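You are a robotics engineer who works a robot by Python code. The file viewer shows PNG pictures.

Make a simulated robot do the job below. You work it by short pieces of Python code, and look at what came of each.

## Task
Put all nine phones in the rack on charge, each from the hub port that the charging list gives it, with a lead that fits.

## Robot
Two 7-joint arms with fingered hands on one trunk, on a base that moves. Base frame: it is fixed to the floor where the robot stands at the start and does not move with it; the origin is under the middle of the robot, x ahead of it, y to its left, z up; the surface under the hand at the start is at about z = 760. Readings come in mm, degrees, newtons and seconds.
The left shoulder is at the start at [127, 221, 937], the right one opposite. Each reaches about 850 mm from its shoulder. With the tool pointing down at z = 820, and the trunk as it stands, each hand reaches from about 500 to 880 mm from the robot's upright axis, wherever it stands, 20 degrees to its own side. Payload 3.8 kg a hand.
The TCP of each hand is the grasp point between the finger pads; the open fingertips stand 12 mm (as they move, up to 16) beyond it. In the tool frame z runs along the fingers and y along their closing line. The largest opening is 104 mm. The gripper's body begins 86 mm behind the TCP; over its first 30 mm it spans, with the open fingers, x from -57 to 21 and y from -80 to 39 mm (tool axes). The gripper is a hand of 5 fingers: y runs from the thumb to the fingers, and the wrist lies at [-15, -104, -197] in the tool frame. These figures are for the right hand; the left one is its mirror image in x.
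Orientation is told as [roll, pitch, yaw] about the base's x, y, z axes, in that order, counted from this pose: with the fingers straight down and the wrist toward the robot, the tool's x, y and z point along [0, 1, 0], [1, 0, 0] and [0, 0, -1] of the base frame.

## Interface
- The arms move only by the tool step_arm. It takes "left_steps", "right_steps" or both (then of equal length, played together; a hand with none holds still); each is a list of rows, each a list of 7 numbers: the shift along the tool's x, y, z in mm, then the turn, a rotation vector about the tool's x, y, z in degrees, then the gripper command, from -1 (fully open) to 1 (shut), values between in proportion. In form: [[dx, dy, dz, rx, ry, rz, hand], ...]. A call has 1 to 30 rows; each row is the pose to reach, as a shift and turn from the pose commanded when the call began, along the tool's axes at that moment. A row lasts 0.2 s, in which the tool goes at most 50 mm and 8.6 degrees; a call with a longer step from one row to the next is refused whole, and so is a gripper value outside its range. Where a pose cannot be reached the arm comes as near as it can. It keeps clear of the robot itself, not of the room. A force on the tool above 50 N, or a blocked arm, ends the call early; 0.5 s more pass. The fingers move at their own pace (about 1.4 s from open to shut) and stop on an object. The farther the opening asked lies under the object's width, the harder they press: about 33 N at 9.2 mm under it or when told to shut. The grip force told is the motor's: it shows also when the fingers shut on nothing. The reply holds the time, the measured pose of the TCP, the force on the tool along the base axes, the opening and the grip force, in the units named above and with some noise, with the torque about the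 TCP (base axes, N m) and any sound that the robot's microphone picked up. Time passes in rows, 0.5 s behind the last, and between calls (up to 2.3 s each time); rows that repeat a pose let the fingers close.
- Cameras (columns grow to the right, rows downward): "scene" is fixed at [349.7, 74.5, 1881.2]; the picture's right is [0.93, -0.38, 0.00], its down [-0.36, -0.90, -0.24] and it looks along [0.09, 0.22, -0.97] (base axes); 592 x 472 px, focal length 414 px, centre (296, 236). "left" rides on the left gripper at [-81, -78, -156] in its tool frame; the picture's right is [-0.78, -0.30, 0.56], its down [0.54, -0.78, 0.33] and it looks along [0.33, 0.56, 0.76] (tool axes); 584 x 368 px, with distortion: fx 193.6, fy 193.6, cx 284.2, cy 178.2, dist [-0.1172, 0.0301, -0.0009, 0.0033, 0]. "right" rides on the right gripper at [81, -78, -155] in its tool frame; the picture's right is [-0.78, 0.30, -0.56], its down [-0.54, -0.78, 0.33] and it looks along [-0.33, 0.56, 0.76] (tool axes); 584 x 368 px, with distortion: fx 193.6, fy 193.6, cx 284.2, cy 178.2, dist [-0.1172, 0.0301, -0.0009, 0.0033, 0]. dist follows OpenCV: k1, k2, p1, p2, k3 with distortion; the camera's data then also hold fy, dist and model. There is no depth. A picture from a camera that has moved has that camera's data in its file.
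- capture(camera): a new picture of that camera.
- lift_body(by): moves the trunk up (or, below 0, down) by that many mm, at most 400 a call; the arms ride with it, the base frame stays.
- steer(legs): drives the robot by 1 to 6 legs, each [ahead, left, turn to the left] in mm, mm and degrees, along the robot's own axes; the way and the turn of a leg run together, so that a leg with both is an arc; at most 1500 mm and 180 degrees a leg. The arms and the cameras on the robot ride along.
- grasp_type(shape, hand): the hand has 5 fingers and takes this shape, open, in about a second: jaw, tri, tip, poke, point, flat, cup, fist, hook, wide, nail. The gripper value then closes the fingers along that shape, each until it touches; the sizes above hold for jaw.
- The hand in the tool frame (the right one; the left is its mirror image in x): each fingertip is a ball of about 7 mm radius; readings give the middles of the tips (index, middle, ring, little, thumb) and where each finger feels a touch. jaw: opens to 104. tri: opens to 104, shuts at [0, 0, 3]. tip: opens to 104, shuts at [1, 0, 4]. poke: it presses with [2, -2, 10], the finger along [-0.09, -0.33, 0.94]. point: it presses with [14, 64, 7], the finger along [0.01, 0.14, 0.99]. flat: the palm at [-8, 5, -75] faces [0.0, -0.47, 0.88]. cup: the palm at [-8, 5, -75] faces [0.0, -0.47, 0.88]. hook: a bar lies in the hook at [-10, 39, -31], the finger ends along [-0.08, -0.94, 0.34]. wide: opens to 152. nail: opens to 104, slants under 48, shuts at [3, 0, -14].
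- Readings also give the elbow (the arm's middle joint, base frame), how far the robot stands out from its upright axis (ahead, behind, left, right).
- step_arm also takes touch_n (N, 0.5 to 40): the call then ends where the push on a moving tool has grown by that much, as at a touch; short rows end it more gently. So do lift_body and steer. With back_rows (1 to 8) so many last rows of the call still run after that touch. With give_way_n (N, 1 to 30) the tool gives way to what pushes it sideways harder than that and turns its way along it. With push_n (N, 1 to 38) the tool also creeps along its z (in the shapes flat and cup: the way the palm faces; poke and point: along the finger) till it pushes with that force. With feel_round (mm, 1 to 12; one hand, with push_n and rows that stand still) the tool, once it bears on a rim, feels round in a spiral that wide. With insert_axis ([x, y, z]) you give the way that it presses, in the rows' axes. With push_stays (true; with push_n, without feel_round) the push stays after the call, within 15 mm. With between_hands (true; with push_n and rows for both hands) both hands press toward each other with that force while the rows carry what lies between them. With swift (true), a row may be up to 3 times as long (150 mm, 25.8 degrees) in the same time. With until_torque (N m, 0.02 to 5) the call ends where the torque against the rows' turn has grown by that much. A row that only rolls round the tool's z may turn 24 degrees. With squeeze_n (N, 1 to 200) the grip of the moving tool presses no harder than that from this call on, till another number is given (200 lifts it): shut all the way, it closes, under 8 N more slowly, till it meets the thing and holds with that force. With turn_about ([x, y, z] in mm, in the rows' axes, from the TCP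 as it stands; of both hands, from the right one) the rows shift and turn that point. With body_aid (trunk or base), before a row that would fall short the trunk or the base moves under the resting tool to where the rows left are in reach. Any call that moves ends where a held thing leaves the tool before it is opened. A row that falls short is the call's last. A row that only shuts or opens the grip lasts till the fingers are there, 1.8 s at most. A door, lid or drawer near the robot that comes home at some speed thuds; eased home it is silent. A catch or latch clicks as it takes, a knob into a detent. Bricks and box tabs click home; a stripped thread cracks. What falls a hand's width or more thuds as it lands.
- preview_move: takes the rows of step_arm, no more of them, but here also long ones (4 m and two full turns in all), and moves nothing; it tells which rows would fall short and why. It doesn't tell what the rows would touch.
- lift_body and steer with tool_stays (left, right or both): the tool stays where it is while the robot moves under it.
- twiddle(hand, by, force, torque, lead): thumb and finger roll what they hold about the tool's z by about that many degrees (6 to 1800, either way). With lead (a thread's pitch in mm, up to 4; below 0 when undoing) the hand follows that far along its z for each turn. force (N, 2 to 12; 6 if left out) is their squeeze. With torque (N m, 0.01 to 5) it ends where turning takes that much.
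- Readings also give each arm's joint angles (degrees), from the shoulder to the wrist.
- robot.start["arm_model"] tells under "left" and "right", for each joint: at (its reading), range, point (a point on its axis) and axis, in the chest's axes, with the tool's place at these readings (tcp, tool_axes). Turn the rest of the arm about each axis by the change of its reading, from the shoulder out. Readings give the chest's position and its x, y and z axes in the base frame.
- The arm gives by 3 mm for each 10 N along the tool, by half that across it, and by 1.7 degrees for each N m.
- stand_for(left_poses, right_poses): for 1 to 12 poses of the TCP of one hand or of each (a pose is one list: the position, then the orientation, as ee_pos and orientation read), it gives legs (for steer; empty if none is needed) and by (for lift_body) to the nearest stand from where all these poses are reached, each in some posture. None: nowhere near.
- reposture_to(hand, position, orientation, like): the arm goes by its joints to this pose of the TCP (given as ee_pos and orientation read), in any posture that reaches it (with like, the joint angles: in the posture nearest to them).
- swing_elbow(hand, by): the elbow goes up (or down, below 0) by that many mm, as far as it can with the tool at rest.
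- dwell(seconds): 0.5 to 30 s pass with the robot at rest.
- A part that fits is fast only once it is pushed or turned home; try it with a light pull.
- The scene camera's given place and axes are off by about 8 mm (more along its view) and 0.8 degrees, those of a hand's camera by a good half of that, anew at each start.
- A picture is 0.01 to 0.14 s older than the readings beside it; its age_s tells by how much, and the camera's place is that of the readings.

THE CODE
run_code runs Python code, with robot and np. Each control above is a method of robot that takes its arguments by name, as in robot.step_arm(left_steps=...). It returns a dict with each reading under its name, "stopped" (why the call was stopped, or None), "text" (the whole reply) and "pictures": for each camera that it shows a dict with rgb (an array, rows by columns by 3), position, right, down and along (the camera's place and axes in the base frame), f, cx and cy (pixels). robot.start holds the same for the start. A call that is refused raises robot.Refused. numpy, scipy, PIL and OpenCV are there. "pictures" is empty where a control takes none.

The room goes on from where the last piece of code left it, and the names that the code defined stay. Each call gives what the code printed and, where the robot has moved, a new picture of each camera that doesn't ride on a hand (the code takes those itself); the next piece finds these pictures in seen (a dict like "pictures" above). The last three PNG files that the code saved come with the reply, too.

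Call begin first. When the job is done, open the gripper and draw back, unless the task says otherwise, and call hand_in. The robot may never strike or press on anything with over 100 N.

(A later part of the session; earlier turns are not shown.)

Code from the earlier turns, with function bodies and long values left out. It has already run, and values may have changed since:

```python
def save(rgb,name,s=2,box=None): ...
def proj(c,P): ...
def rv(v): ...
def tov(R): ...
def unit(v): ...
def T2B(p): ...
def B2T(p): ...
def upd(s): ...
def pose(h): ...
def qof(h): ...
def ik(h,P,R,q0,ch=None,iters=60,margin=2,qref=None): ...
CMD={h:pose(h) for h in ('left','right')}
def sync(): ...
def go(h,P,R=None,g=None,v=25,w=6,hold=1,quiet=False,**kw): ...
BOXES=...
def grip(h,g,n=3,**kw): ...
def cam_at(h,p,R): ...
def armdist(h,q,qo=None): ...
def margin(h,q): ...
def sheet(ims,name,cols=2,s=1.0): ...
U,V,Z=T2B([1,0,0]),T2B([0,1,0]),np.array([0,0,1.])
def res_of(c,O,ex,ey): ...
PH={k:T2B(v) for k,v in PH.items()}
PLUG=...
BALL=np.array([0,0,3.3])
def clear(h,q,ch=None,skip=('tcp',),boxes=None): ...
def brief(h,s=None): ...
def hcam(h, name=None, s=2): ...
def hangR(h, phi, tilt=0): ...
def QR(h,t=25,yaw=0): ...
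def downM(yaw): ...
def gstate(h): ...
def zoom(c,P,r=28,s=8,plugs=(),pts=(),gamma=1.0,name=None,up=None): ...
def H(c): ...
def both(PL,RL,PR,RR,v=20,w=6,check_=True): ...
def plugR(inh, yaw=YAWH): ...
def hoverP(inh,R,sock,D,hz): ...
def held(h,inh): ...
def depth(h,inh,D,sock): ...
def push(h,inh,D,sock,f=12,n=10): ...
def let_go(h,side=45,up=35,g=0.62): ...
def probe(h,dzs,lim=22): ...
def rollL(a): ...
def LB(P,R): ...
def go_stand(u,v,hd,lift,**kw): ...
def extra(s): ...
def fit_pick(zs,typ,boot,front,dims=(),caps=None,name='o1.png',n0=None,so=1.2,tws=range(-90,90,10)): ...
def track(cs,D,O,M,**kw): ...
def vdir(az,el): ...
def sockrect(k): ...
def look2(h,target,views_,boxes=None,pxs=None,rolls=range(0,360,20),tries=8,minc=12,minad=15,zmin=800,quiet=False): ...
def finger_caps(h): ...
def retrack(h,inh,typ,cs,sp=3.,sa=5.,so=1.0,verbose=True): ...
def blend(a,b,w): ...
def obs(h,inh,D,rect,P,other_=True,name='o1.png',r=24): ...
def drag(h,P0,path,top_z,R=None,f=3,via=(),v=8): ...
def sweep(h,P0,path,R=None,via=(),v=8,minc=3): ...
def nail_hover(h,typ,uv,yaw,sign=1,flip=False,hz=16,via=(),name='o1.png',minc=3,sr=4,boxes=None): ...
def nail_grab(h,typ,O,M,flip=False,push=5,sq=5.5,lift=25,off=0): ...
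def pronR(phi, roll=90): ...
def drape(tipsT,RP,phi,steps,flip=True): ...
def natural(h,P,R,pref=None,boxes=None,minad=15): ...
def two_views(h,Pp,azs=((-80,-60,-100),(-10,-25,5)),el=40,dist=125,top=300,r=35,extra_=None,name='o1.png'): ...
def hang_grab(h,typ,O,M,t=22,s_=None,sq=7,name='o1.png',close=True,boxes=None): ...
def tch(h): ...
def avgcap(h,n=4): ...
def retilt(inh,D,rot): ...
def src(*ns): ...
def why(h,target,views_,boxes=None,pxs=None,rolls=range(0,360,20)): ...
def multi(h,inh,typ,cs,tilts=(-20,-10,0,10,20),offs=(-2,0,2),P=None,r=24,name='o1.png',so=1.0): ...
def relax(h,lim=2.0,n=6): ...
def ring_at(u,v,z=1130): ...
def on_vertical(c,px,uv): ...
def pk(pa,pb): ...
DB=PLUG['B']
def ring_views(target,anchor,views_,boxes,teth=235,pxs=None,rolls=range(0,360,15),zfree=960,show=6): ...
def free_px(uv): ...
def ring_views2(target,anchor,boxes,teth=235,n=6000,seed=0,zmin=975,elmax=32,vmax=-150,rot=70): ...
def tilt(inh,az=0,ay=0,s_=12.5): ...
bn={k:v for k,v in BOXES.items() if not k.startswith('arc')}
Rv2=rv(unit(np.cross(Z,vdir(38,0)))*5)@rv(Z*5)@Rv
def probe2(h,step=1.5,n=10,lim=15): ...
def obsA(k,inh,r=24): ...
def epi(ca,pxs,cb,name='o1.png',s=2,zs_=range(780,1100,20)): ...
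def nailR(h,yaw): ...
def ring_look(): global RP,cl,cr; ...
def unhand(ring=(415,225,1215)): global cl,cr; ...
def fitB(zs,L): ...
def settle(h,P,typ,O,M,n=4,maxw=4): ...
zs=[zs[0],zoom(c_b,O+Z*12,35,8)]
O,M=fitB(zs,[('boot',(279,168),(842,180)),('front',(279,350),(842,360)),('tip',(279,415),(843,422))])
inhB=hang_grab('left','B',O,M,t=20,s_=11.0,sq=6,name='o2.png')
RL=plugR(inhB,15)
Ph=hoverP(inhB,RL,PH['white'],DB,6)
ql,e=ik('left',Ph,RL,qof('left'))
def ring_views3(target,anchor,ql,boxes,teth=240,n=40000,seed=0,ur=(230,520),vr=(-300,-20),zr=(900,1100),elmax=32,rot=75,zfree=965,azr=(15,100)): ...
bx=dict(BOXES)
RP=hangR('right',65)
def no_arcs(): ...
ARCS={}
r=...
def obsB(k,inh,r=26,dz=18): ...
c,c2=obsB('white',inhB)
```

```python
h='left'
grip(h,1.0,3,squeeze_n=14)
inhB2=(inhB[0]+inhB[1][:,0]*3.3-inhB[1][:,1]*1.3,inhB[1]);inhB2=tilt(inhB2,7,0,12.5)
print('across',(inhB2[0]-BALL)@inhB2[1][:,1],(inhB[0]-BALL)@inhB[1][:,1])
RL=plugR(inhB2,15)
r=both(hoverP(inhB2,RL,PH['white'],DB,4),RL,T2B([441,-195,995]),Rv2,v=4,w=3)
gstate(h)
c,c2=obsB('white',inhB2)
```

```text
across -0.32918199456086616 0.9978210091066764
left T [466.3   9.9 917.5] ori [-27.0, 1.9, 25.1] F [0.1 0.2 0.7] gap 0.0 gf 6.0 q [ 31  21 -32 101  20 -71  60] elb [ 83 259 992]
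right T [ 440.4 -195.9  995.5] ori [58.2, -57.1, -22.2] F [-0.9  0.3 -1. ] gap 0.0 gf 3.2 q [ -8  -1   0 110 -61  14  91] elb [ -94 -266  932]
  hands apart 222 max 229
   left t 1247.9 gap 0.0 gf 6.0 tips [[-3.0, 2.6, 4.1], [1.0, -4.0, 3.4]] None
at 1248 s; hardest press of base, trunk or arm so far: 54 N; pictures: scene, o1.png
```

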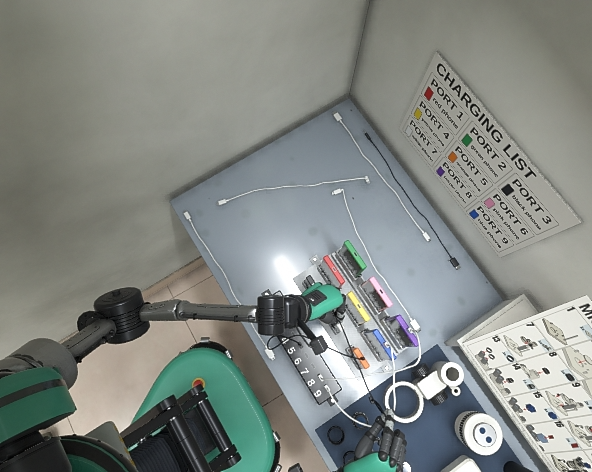

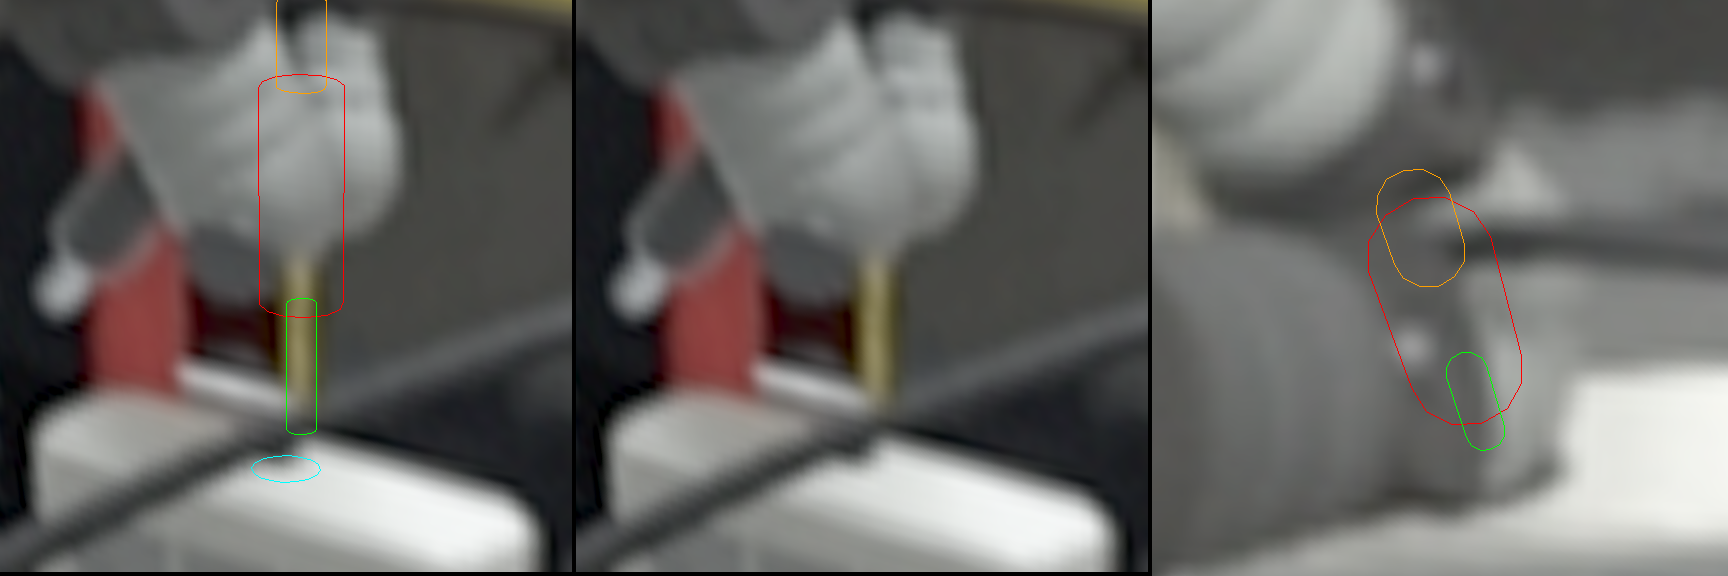

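```python
RLo=CMD['left'][1]
r=both(T2B([460,10,960]),RLo,T2B([425,-185,1085]),RP,v=8,w=5)
if r: r=both(T2B([430,60,985]),RLo,T2B([385,-100,1135]),RP,v=10)
if r: r=both(T2B([410,180,975]),QR('left',25,0),T2B([425,90,1200]),RP,v=12)
cl=hcam('left','o1.png');gstate('left')
```

```text
left T [460.    9.1 962. ] ori [-27.0, 1.9, 25.2] F [-0.3  0.1  0.7] gap 0.0 gf 6.3 q [ 34  22 -31 105  22 -78  62] elb [  95  261 1001]
right T [ 427.3 -185.2 1084.7] ori [89.9, 0.2, -14.9] F [-0.8 -0.1 -1.2] gap 0.0 gf 2.9 q [  7  52 -20 122   2 -13 138] elb [ -27 -501 1039]
  hands apart 232 max 234
left T [431.8  58.6 983.7] ori [-26.9, 2.0, 25.2] F [-0.5  0.6 -0.3] gap 0.0 gf 6.3 q [ 30  29 -24 115  28 -81  60] elb [  71  297 1002]
right T [ 385.5 -102.  1138.1] ori [89.8, 0.1, -14.9] F [ 0.1 -0.2 -0.1] gap 0.0 gf 2.8 q [ 15  45 -29 135  -3 -33 136] elb [   1 -465 1017]
  hands apart 228 max 233
left T [409.3 181.  975.9] ori [-24.8, 0.1, 10.6] F [-0.5 -0.2  0.7] gap 0.0 gf 6.2 q [ 18  46  -8 112  57 -70  31] elb [  10  374 1038]
right T [ 426.3   90.8 1200.2] ori [90.2, 0.2, -14.5] F [ 0.3 -0.3  0. ] gap 0.0 gf 2.8 q [ 43  10 -51 113 -13 -53 134] elb [ 133 -300 1015]
  hands apart 242 max 243
   left t 1258.8 gap 0.0 gf 6.2 tips [[-3.0, 2.6, 4.1], [1.0, -4.0, 3.4]] None
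at 1259 s; hardest press of base, trunk or arm so far: 54 N; pictures: scene, o1.png
```

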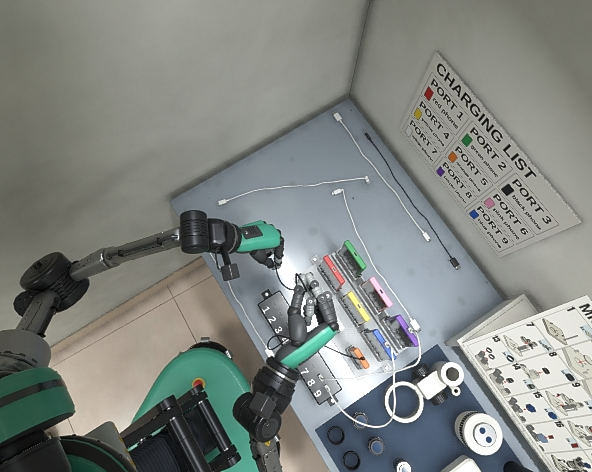

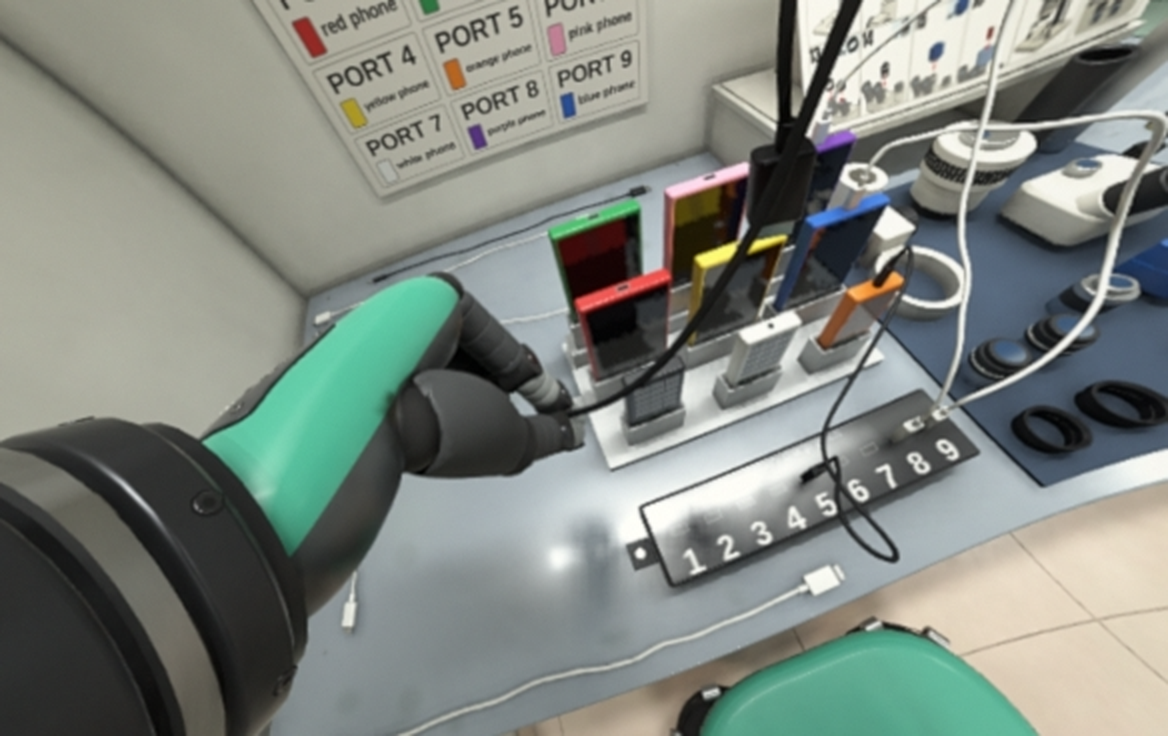

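```python
RP=hangR('right',60)
r=both(T2B([405,225,965]),QR('left',25,0),T2B([418,205,1222]),RP,v=8)
grip('left',0.35,3)
go('left',CMD['left'][0]+V*70+Z*20,v=8)
upd(robot.dwell(seconds=5))
cl=hcam('left','o2.png')
zs=two_views('left',T2B([405,190,950]),top=300,r=45)
```

```text
left T [402.9 224.  966.7] ori [-24.8, 0.1, 10.6] F [-0.1 -0.3  1.7] gap 0.0 gf 5.9 q [ 13  49  -1 110  63 -68  25] elb [  -8  386 1042]
right T [ 418.2  205.8 1220.3] ori [90.4, -0.1, -19.1] F [-0.7 -0.4 -1. ] gap 0.0 gf 3.2 q [ 61  -6 -67  94 -22 -65 152] elb [ 181 -215 1080]
  hands apart 255 max 258
left T [404.1 295.7 985.3] ori [-24.8, 0.1, 10.6] F [-0.3  0.3  0.5] gap 35.3 gf 0.1 q [ 12  53   7 103  72 -70  15] elb [ -16  402 1063]
   view (-80, 40, 125, (480, 200))
   view (-10, 40, 125, (390, 160))
at 1276 s; hardest press of base, trunk or arm so far: 54 N; pictures: scene, o2.png, o1.png
```

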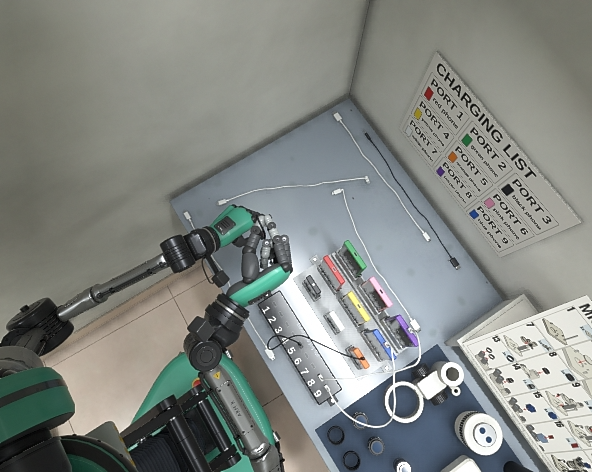

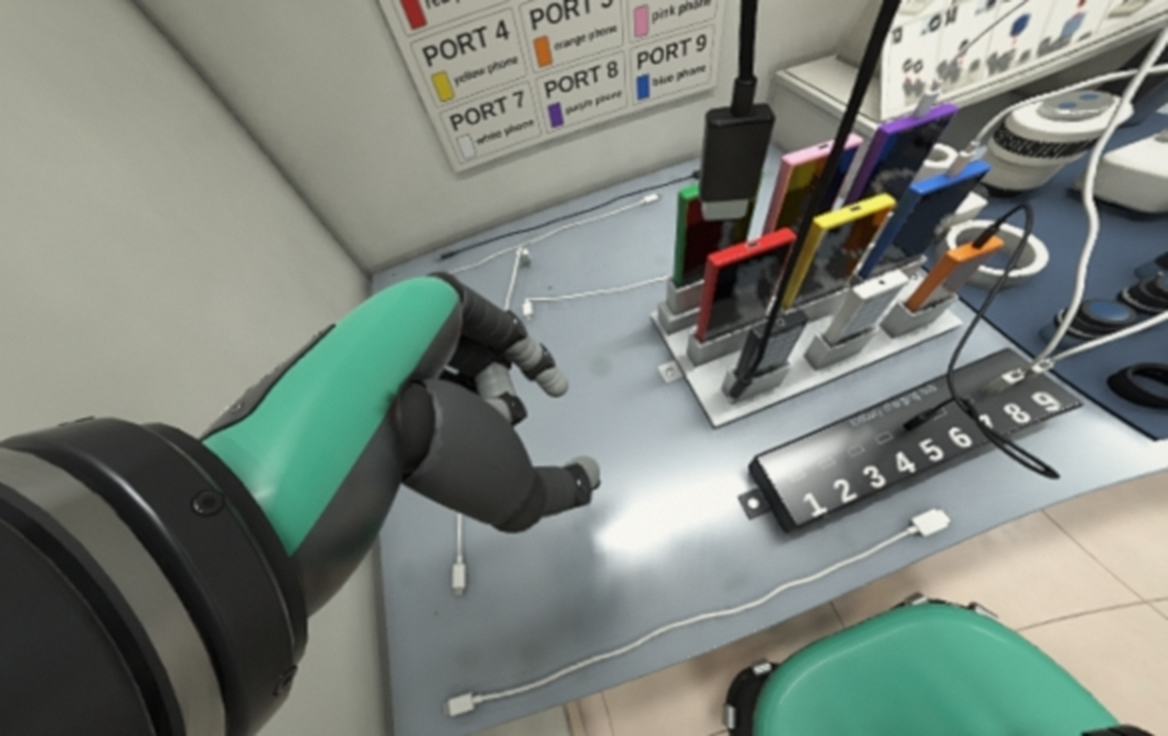

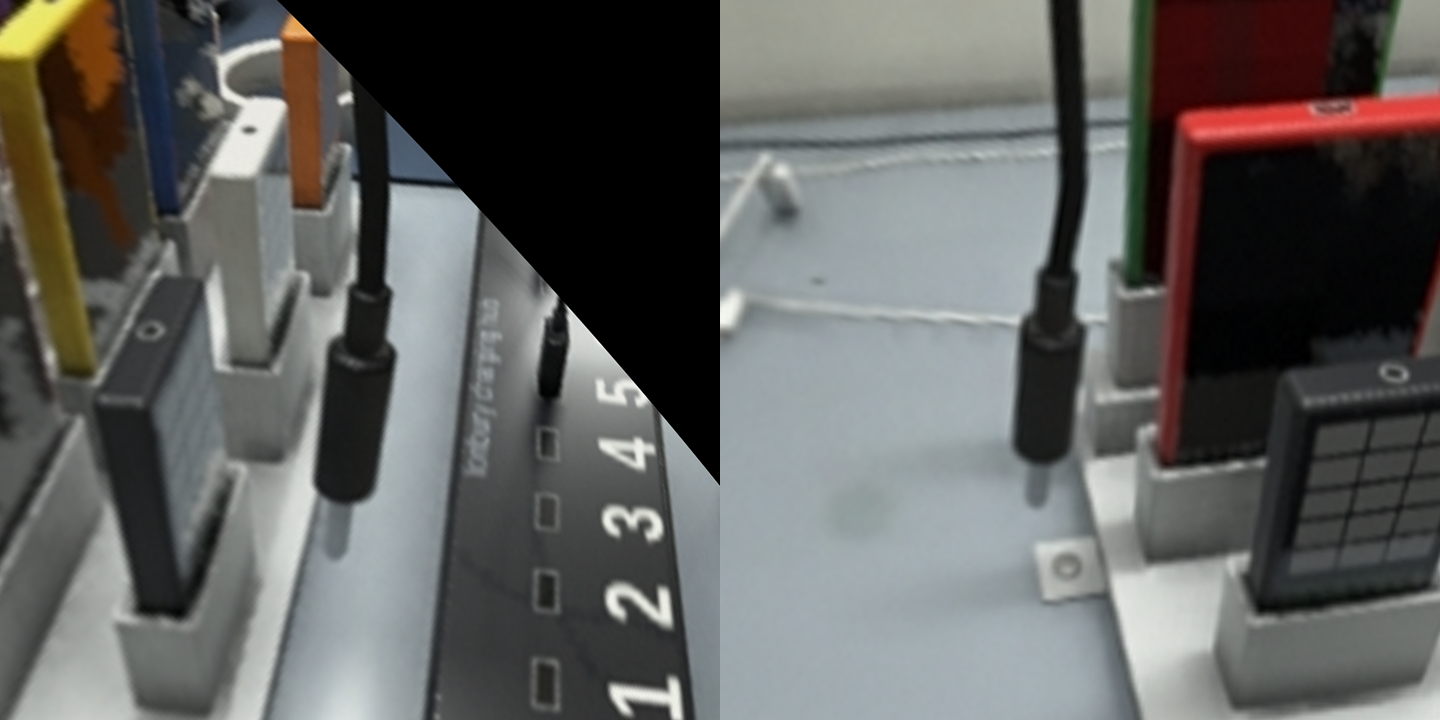

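```python
O,M=fitB(zs,[('boot',(371,292),(1057-160,277)),('front',(345,480),(1041-160,447)),('tip',(336,552),(1035-160,500))])
def centre_close(h,typ,inh,s_,sq,name='o2.png',n=3,tol=0.45):
    D=PLUG[typ];B=np.array([-0.7,-0.3,3.2]);ims=[]
    for k in range(n):
        c=avgcap(h,2);O,M=held(h,inh);p,R=pose(h)
        O2,M2,Os,_=track([c],D,O,M,sp=1.2,sa=0.7,so=0.01,iters=(2.,1.5,1.),caps=finger_caps(h),verbose=False)
        inh=(R.T@(O2-p),R.T@M2);e=inh[0]-inh[1][:,0]*s_-B;ac=e@inh[1][:,1];print('  off axis/across/normal',(inh[1].T@e).round(1))
        if k==0: ims.append(zoom(c,O2-M2[:,0]*s_,24,9,[(D,O2,M2)],up=R[:,1],gamma=.7))
        if abs(ac)<tol or k==n-1: break
        go(h,CMD[h][0]+M2[:,1]*ac,quiet=True,v=2);p2,R2=pose(h);inh=(R2.T@(O2-p2),R2.T@M2)
    grip(h,0.72,1);grip(h,1.0,4,squeeze_n=sq);ys=[]
    for k in range(3):
        upd(robot.dwell(seconds=0.5));t_=tch(h)
        if t_ is not None: ys.append(t_[:,1].mean())
    if ys: inh=(inh[0]+[0,np.mean(ys)-(inh[0]-inh[1][:,0]*s_)[1],0],inh[1])
    gstate(h);c=avgcap(h,2);O,M=held(h,inh);ims.append(zoom(c,O-M[:,0]*s_,24,9,[(D,O,M)],up=pose(h)[1][:,1],gamma=.7));sheet(ims,name)
    print('  along',round(float((inh[0]-B)@inh[1][:,0]),1),'across',round(float((inh[0]-B)@inh[1][:,1]),1));return inh
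inhB=hang_grab('left','B',O,M,t=20,s_=11.5,close=False,name='o2.png')
if inhB is not None: inhB=centre_close('left','B',inhB,11.5,6)
```

```text
boot [403.4 193.1 963.4] [1.3, 0.9]
   front [406.3 195.3 934. ] [0.5, 0.4]
   tip [407.7 196.6 921.4] [1.3, 1.2]
  track inl 0.88 offs [1.3 2.2] moved 4.1 [ 0.   0.3 -0.1] {}
  plug O [405.1 197.4 937.3] axis [ 0.096  0.08  -0.992] normal yaw -0.5
  track inl 0.81 offs [0.] moved 2.4 [ 0.  -1.2 -0.2] {}
  inh [ 3.9  0.4 15.2] ball along axis 12.6 across -0.4
  off axis/across/normal [1.3 1.5 0.4]
  off axis/across/normal [ 1.4 -0.1  0.7]
   left t 1285.8 gap 4.4 gf 5.8 tips [[-0.9, 9.7, 4.3], [0.8, -9.4, 3.0]] left_touch: [[-1.0, 4.4, 4.1], -, -, -, [0.7, -4.8, 2.6]]
  along 12.8 across -0.1
at 1286 s; hardest press of base, trunk or arm so far: 54 N; pictures: scene, o1.png, o2.png
```

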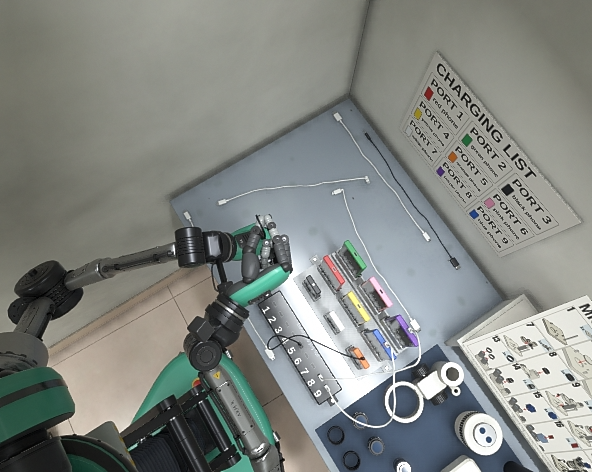

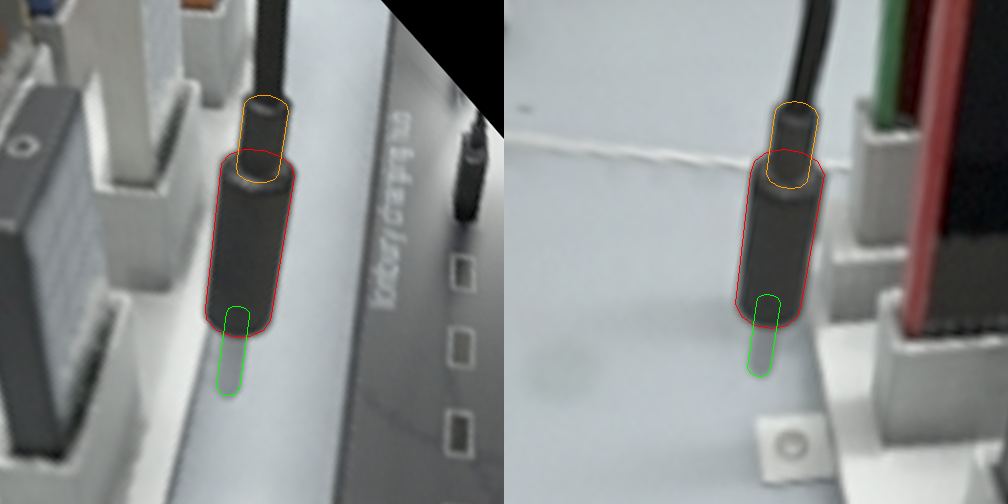

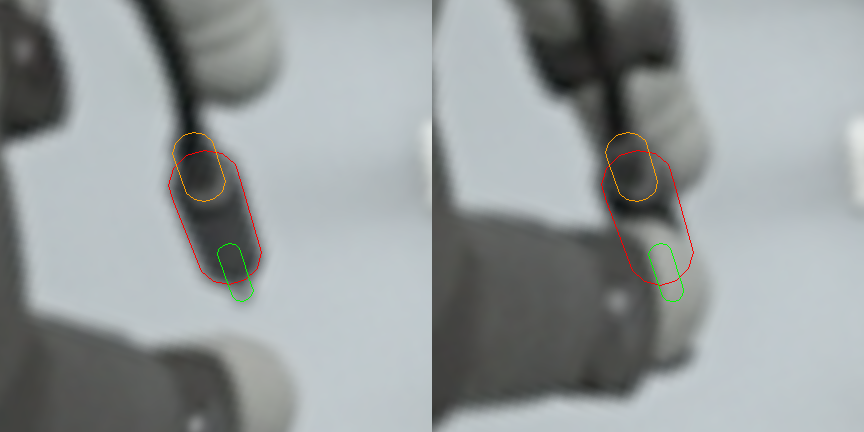

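```python
RL=plugR(inhB,15);RP=hangR('right',65)
r=both(CMD['left'][0]+Z*15,CMD['left'][1],T2B([432,110,1205]),RP,v=12)
if r: r=both(T2B([420,150,975]),RL,T2B([405,5,1165]),RP,v=14)
if r: r=both(T2B([440,45,965]),RL,T2B([365,-120,1105]),RP,v=14)
if r: r=both(hoverP(inhB,RL,PH['white'],DB,30),RL,T2B([400,-160,1085]),RP,v=10)
Rv3=rv(unit(np.cross(Z,vdir(38,0)))*4)@Rv2
if r: r=both(hoverP(inhB,RL,PH['white'],DB,9),RL,T2B([432,-170,1040]),Rv3,v=8,w=5)
gstate('left')
c,c2=obsB('white',inhB)
```

```text
left T [404.3 195.5 966.6] ori [-15.5, -5.3, 10.1] F [ 0.6 -0.4  0.7] gap 4.4 gf 6.4 q [ 13  45  -6 118  46 -70  29] elb [  -5  371 1026]
right T [ 432.1  112.8 1203.3] ori [90.2, 0.1, -14.2] F [-0.8  0.  -1.1] gap 0.0 gf 3.4 q [ 58  14 -63 109 -12 -56 151] elb [ 176 -321 1068]
  hands apart 252 max 268
left T [419.  149.7 975.6] ori [-20.3, 0.9, 25.5] F [ 0.1 -0.4  0.3] gap 2.3 gf 6.3 q [ 22  36 -14 117  32 -82  50] elb [  38  333 1009]
right T [ 404.4    3.3 1165.3] ori [90.2, 0.2, -14.8] F [-0.1  0.8  1.2] gap 0.0 gf 3.3 q [ 43  34 -55 126 -13 -49 150] elb [ 109 -421 1040]
  hands apart 240 max 250
left T [439.7  44.1 965.4] ori [-20.3, 1.1, 25.5] F [-0.4 -0.2  0.2] gap 2.3 gf 6.0 q [ 32  23 -28 111  20 -85  57] elb [ 83 271 996]
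right T [ 363.8 -121.4 1106.5] ori [90.1, 0.2, -14.6] F [ 0.3  0.1 -0.9] gap 0.0 gf 2.8 q [  4  50 -25 136 -13 -26 147] elb [ -37 -487 1030]
  hands apart 230 max 237
left T [466.3  10.1 942.7] ori [-20.3, 1.1, 25.5] F [-0.5 -0.5 -0.2] gap 2.3 gf 5.9 q [ 35  18 -32 102  16 -81  58] elb [100 242 999]
right T [ 399.9 -161.2 1086.3] ori [90.1, 0.2, -14.6] F [ 0.2 -0.6 -0.3] gap 0.0 gf 3.0 q [  4  52 -22 128 -10 -17 148] elb [ -38 -499 1038]
  hands apart 233 max 232
left T [466.6  11.  922.2] ori [-20.3, 1.1, 25.5] F [-1.  -0.7 -0.6] gap 3.0 gf 6.1 q [ 34  18 -34 100  15 -78  59] elb [ 96 244 993]
right T [ 431.3 -171.3 1041.4] ori [51.4, -55.9, -16.5] F [-0.1  0.1 -0.2] gap 0.0 gf 3.1 q [  4  38 -27 121 -66 -26 121] elb [ -43 -446  988]
  hands apart 221 max 231
   left t 1299.1 gap 3.0 gf 6.1 tips [[-0.9, 9.7, 4.3], [0.1, -8.7, 2.9]] left_touch: [[-1.1, 4.3, 3.9], -, -, -, [-0.4, -4.4, 3.7]]
at 1300 s; hardest press of base, trunk or arm so far: 54 N; pictures: scene, o1.png
```

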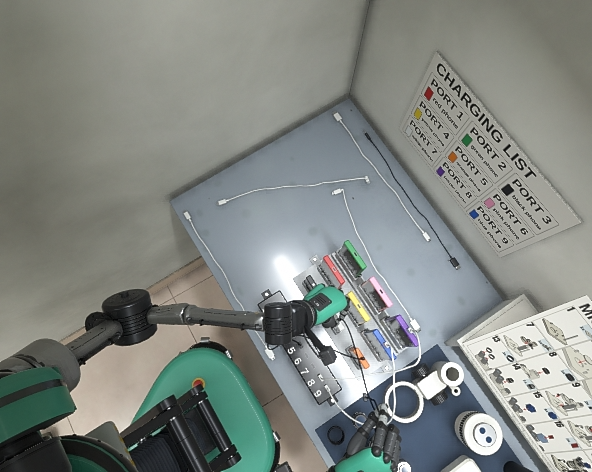

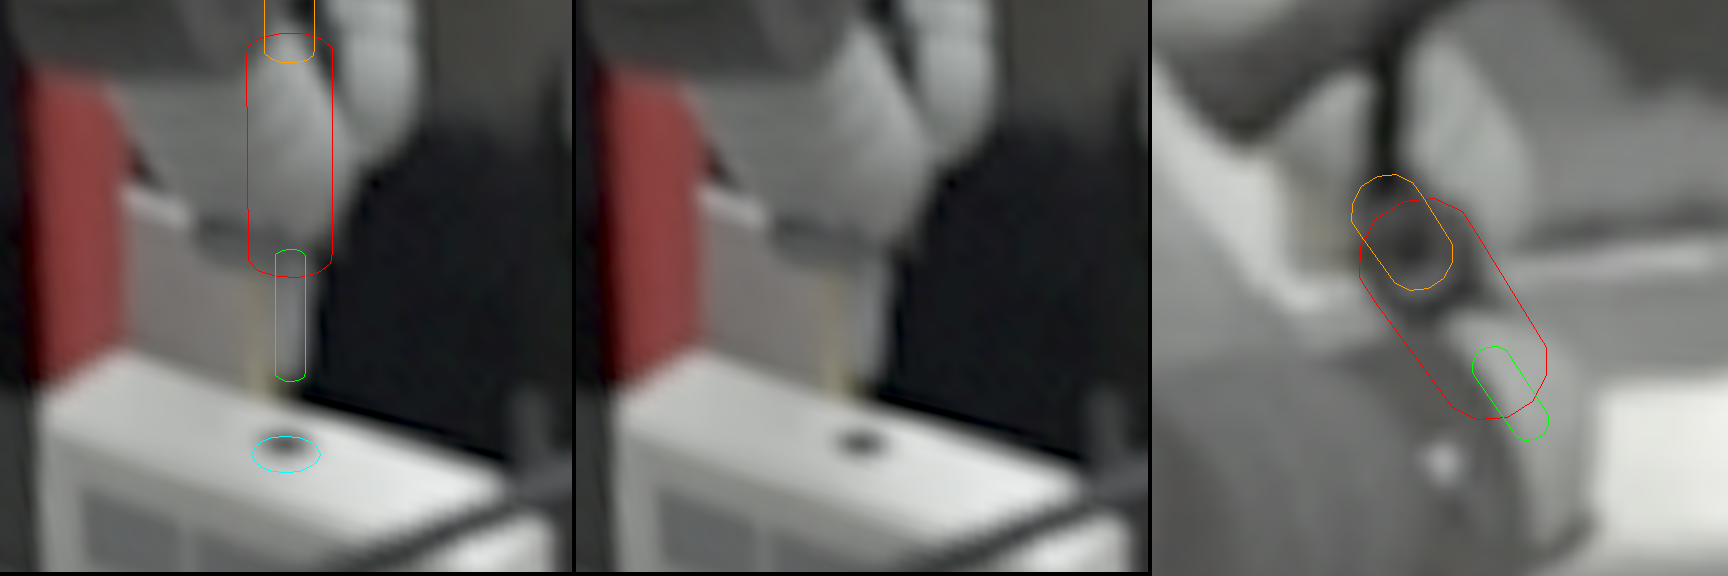

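```python
go(h,CMD[h][0]-U*0.4+V*0.8,v=1,quiet=True)
go(h,CMD[h][0]-Z*13,v=0.7,touch_n=2.0);print(depth(h,inhB,DB,PH['white']));gstate(h)
c,c2=obsB('white',inhB,22,12)
```

```text
>> stopped in row 20 (left hand): touch
left T [467.3  10.2 910.5] ori [-20.3, 1.1, 25.5] F [ 0.5 -0.4  2.4] gap 3.1 gf 6.0 q [ 33  18 -34  99  15 -76  59] elb [ 91 245 992]
[ 0.5 -1.4 -2.7]
   left t 1307.0 gap 3.1 gf 6.0 tips [[-0.9, 9.7, 4.3], [0.1, -8.7, 2.9]] left_touch: [[-0.6, 3.6, 4.9], -, -, -, [-1.0, -3.6, 2.8]]
at 1307 s; hardest press of base, trunk or arm so far: 54 N; pictures: scene, o1.png
```

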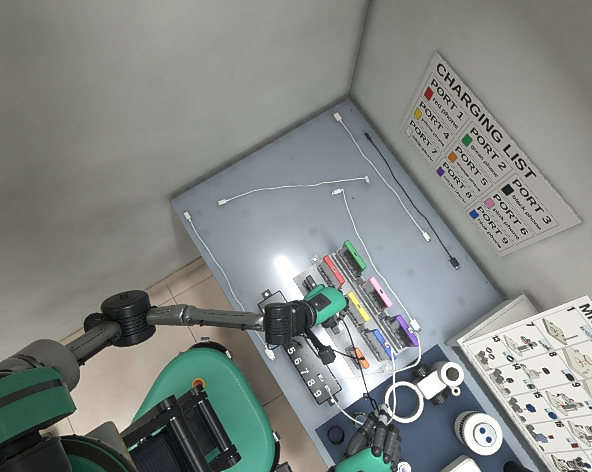

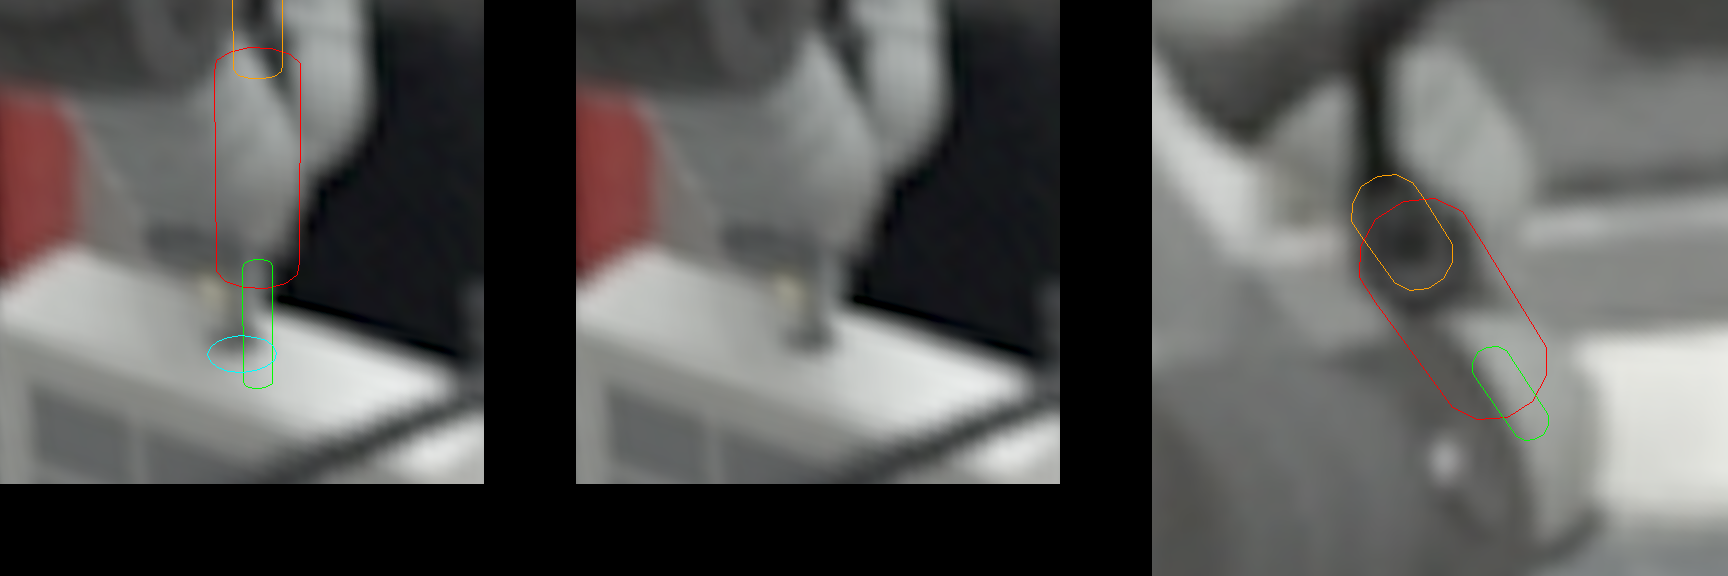

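```python
probe2(h,1.5,3,5);print(depth(h,inhB,DB,PH['white']))
grip(h,1.0,3,squeeze_n=14);gstate(h)
if tch(h) is not None: print(probe2(h,1.5,12,14))
print(depth(h,inhB,DB,PH['white']));gstate(h)
c,c2=obsB('white',inhB,22,12)
```

```text
z 910.1 F [ 0.4 -0.4  2.4] gap 3.1 gf 5.2
  z 909.1 F [ 0.3 -0.5  3.8] gap 3.2 gf 6.5
  z 907.1 F [ 0.3 -0.2  2.4] gap 3.2 gf 6.2
[ 0.2 -0.2 -6.1]
   left t 1310.3 gap 2.9 gf 13.8 tips [[-5.7, -0.1, 0.9], [3.3, -2.9, 0.9]] None
[-1.5 -2.8 -7.5]
   left t 1310.3 gap 2.9 gf 13.8 tips [[-5.7, -0.1, 0.9], [3.3, -2.9, 0.9]] None
at 1311 s; hardest press of base, trunk or arm so far: 54 N; pictures: scene, o1.png
```

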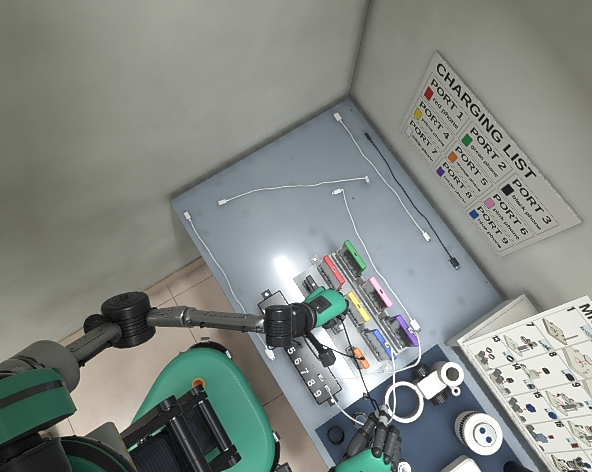

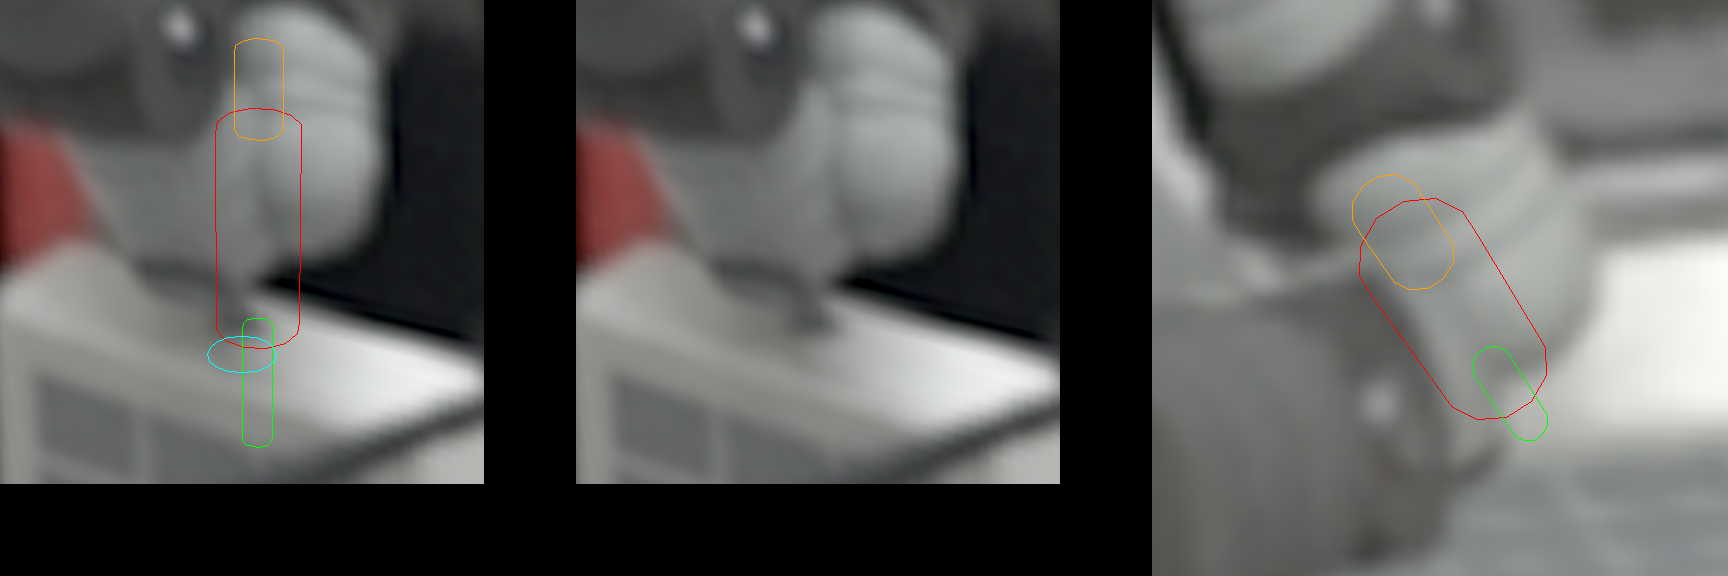

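```python
grip(h,0.55,4,squeeze_n=6);gstate(h);brief(h)
c,c2=obsB('white',inhB,26,14)
```

```text
left t 1313.5 gap 25.6 gf 0.1 tips [[0.4, 18.4, 3.7], [0.1, -20.5, 2.8]] None
left T [465.2   5.7 906.1] ori [-20.3, 1.2, 25.3] F [-0.2 -0.6  0.4] gap 25.6 gf 0.1 q [ 33  18 -34  99  14 -76  59] elb [ 90 247 989]
at 1314 s; hardest press of base, trunk or arm so far: 54 N; pictures: scene, o1.png
```

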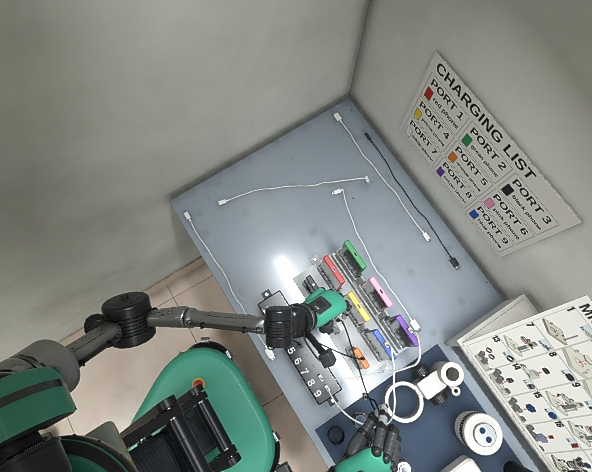

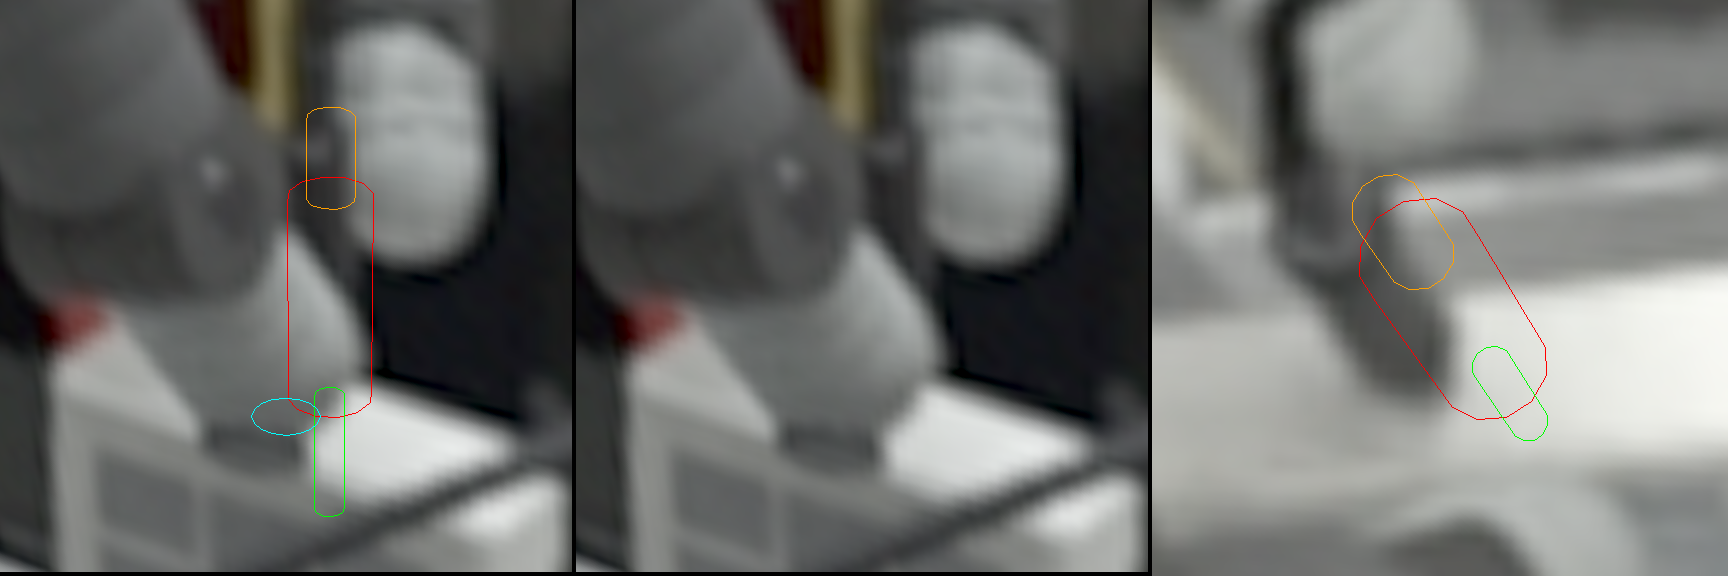

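```python
sync()
grip(h,0.6,1)
go(h,CMD[h][0]+Z*6+V*4.5+U*0.8,v=1.5)
p,R=pose(h);O=PH['white']+Z*6.0;M=downM(15);inh=(R.T@(O-p),R.T@M)
c=avgcap(h,2);O2,M2,_,_=track([c],DB,O,M,sp=2.5,sa=1.0,so=0.01,iters=(3.,2.,1.5,1.),caps=finger_caps(h));print(B2T(O2-PH['white']).round(1))
inh=(R.T@(O2-p),R.T@M2);print('along',(inh[0]-BALL)@inh[1][:,0],'across',(inh[0]-BALL)@inh[1][:,1],'normal',(inh[0]-BALL)@inh[1][:,2])
c,c2=obsB('white',inh,26,14)
```

```text
left T [468.5  16.3 911.6] ori [-20.3, 1.2, 25.3] F [ 0.8 -0.5 -0.1] gap 19.0 gf 0.0 q [ 33  19 -33  99  15 -76  58] elb [ 93 249 991]
  track inl 0.8 offs [0.] moved 1.0 [-0.  -0.1  0.8] {}
[-0.7  0.7  6.4]
along 16.70594730844711 across -4.198248007359456 normal -3.4710860014079126
at 1319 s; hardest press of base, trunk or arm so far: 54 N; pictures: scene, o1.png
```

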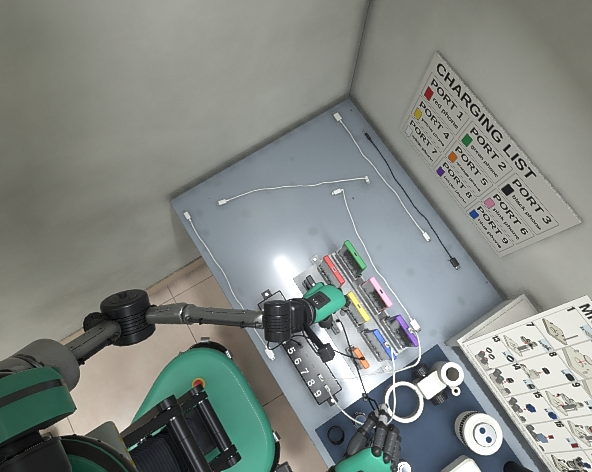

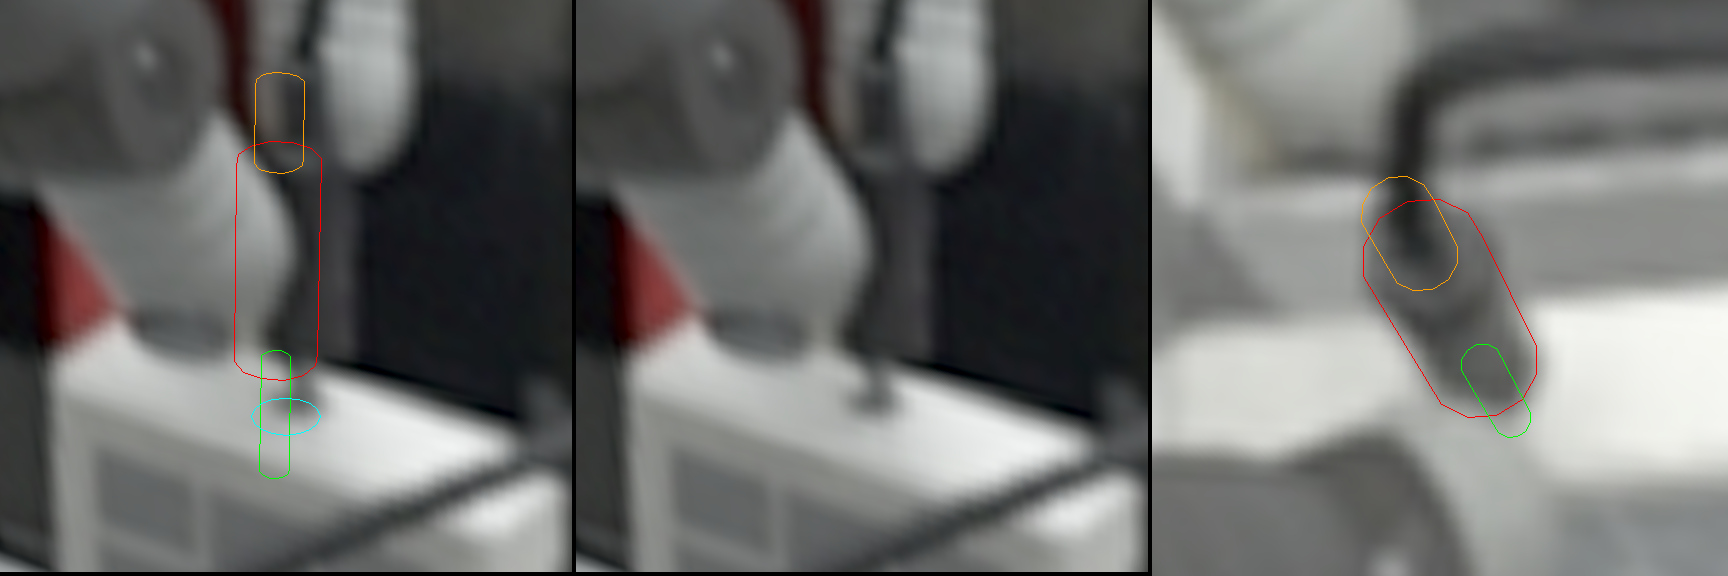

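```python
def servo(h,typ,O,M,s_,n=4,tol=0.5,sp=1.5):
    D=PLUG[typ];B=np.array([-0.3,-0.3,3.2])
    for k in range(n):
        c=avgcap(h,2);p,R=pose(h)
        O,M2,_,_=track([c],D,O,M,sp=sp,sa=0.5,so=0.01,iters=(2.5,1.5,1.),caps=finger_caps(h),verbose=False)
        e=O-M[:,0]*s_-(p+R@B);print('  err T',B2T(e).round(1))
        if np.linalg.norm(e[:2])<tol or k==n-1: break
        go(h,CMD[h][0]+e*[1,1,1 if k==0 else 0],v=1.5,quiet=True)
    return (R.T@(O-p),R.T@M)
inh=servo(h,'B',O2,M,14.5)
grip(h,0.72,1);grip(h,1.0,4,squeeze_n=7.5);upd(robot.dwell(seconds=0.5));gstate(h);brief(h)
c,c2=obsB('white',inh,26,14)
```

```text
err T [-2.1 -4.5 -2.2]
  err T [-0.3 -0.6 -1.5]
  err T [-0.2 -0.4 -2.1]
   left t 1323.9 gap 3.3 gf 7.4 tips [[-1.1, 7.0, 4.0], [0.6, -11.1, 2.7]] left_touch: [[-0.6, 2.9, 3.6], -, -, -, [-1.2, -6.4, 3.1]]
left T [466.8  10.4 910.2] ori [-20.3, 1.2, 25.3] F [-0.1 -0.2  0. ] gap 3.3 gf 7.4 q [ 33  18 -34  99  15 -76  58] elb [ 93 248 993]
at 1324 s; hardest press of base, trunk or arm so far: 54 N; pictures: scene, o1.png
```

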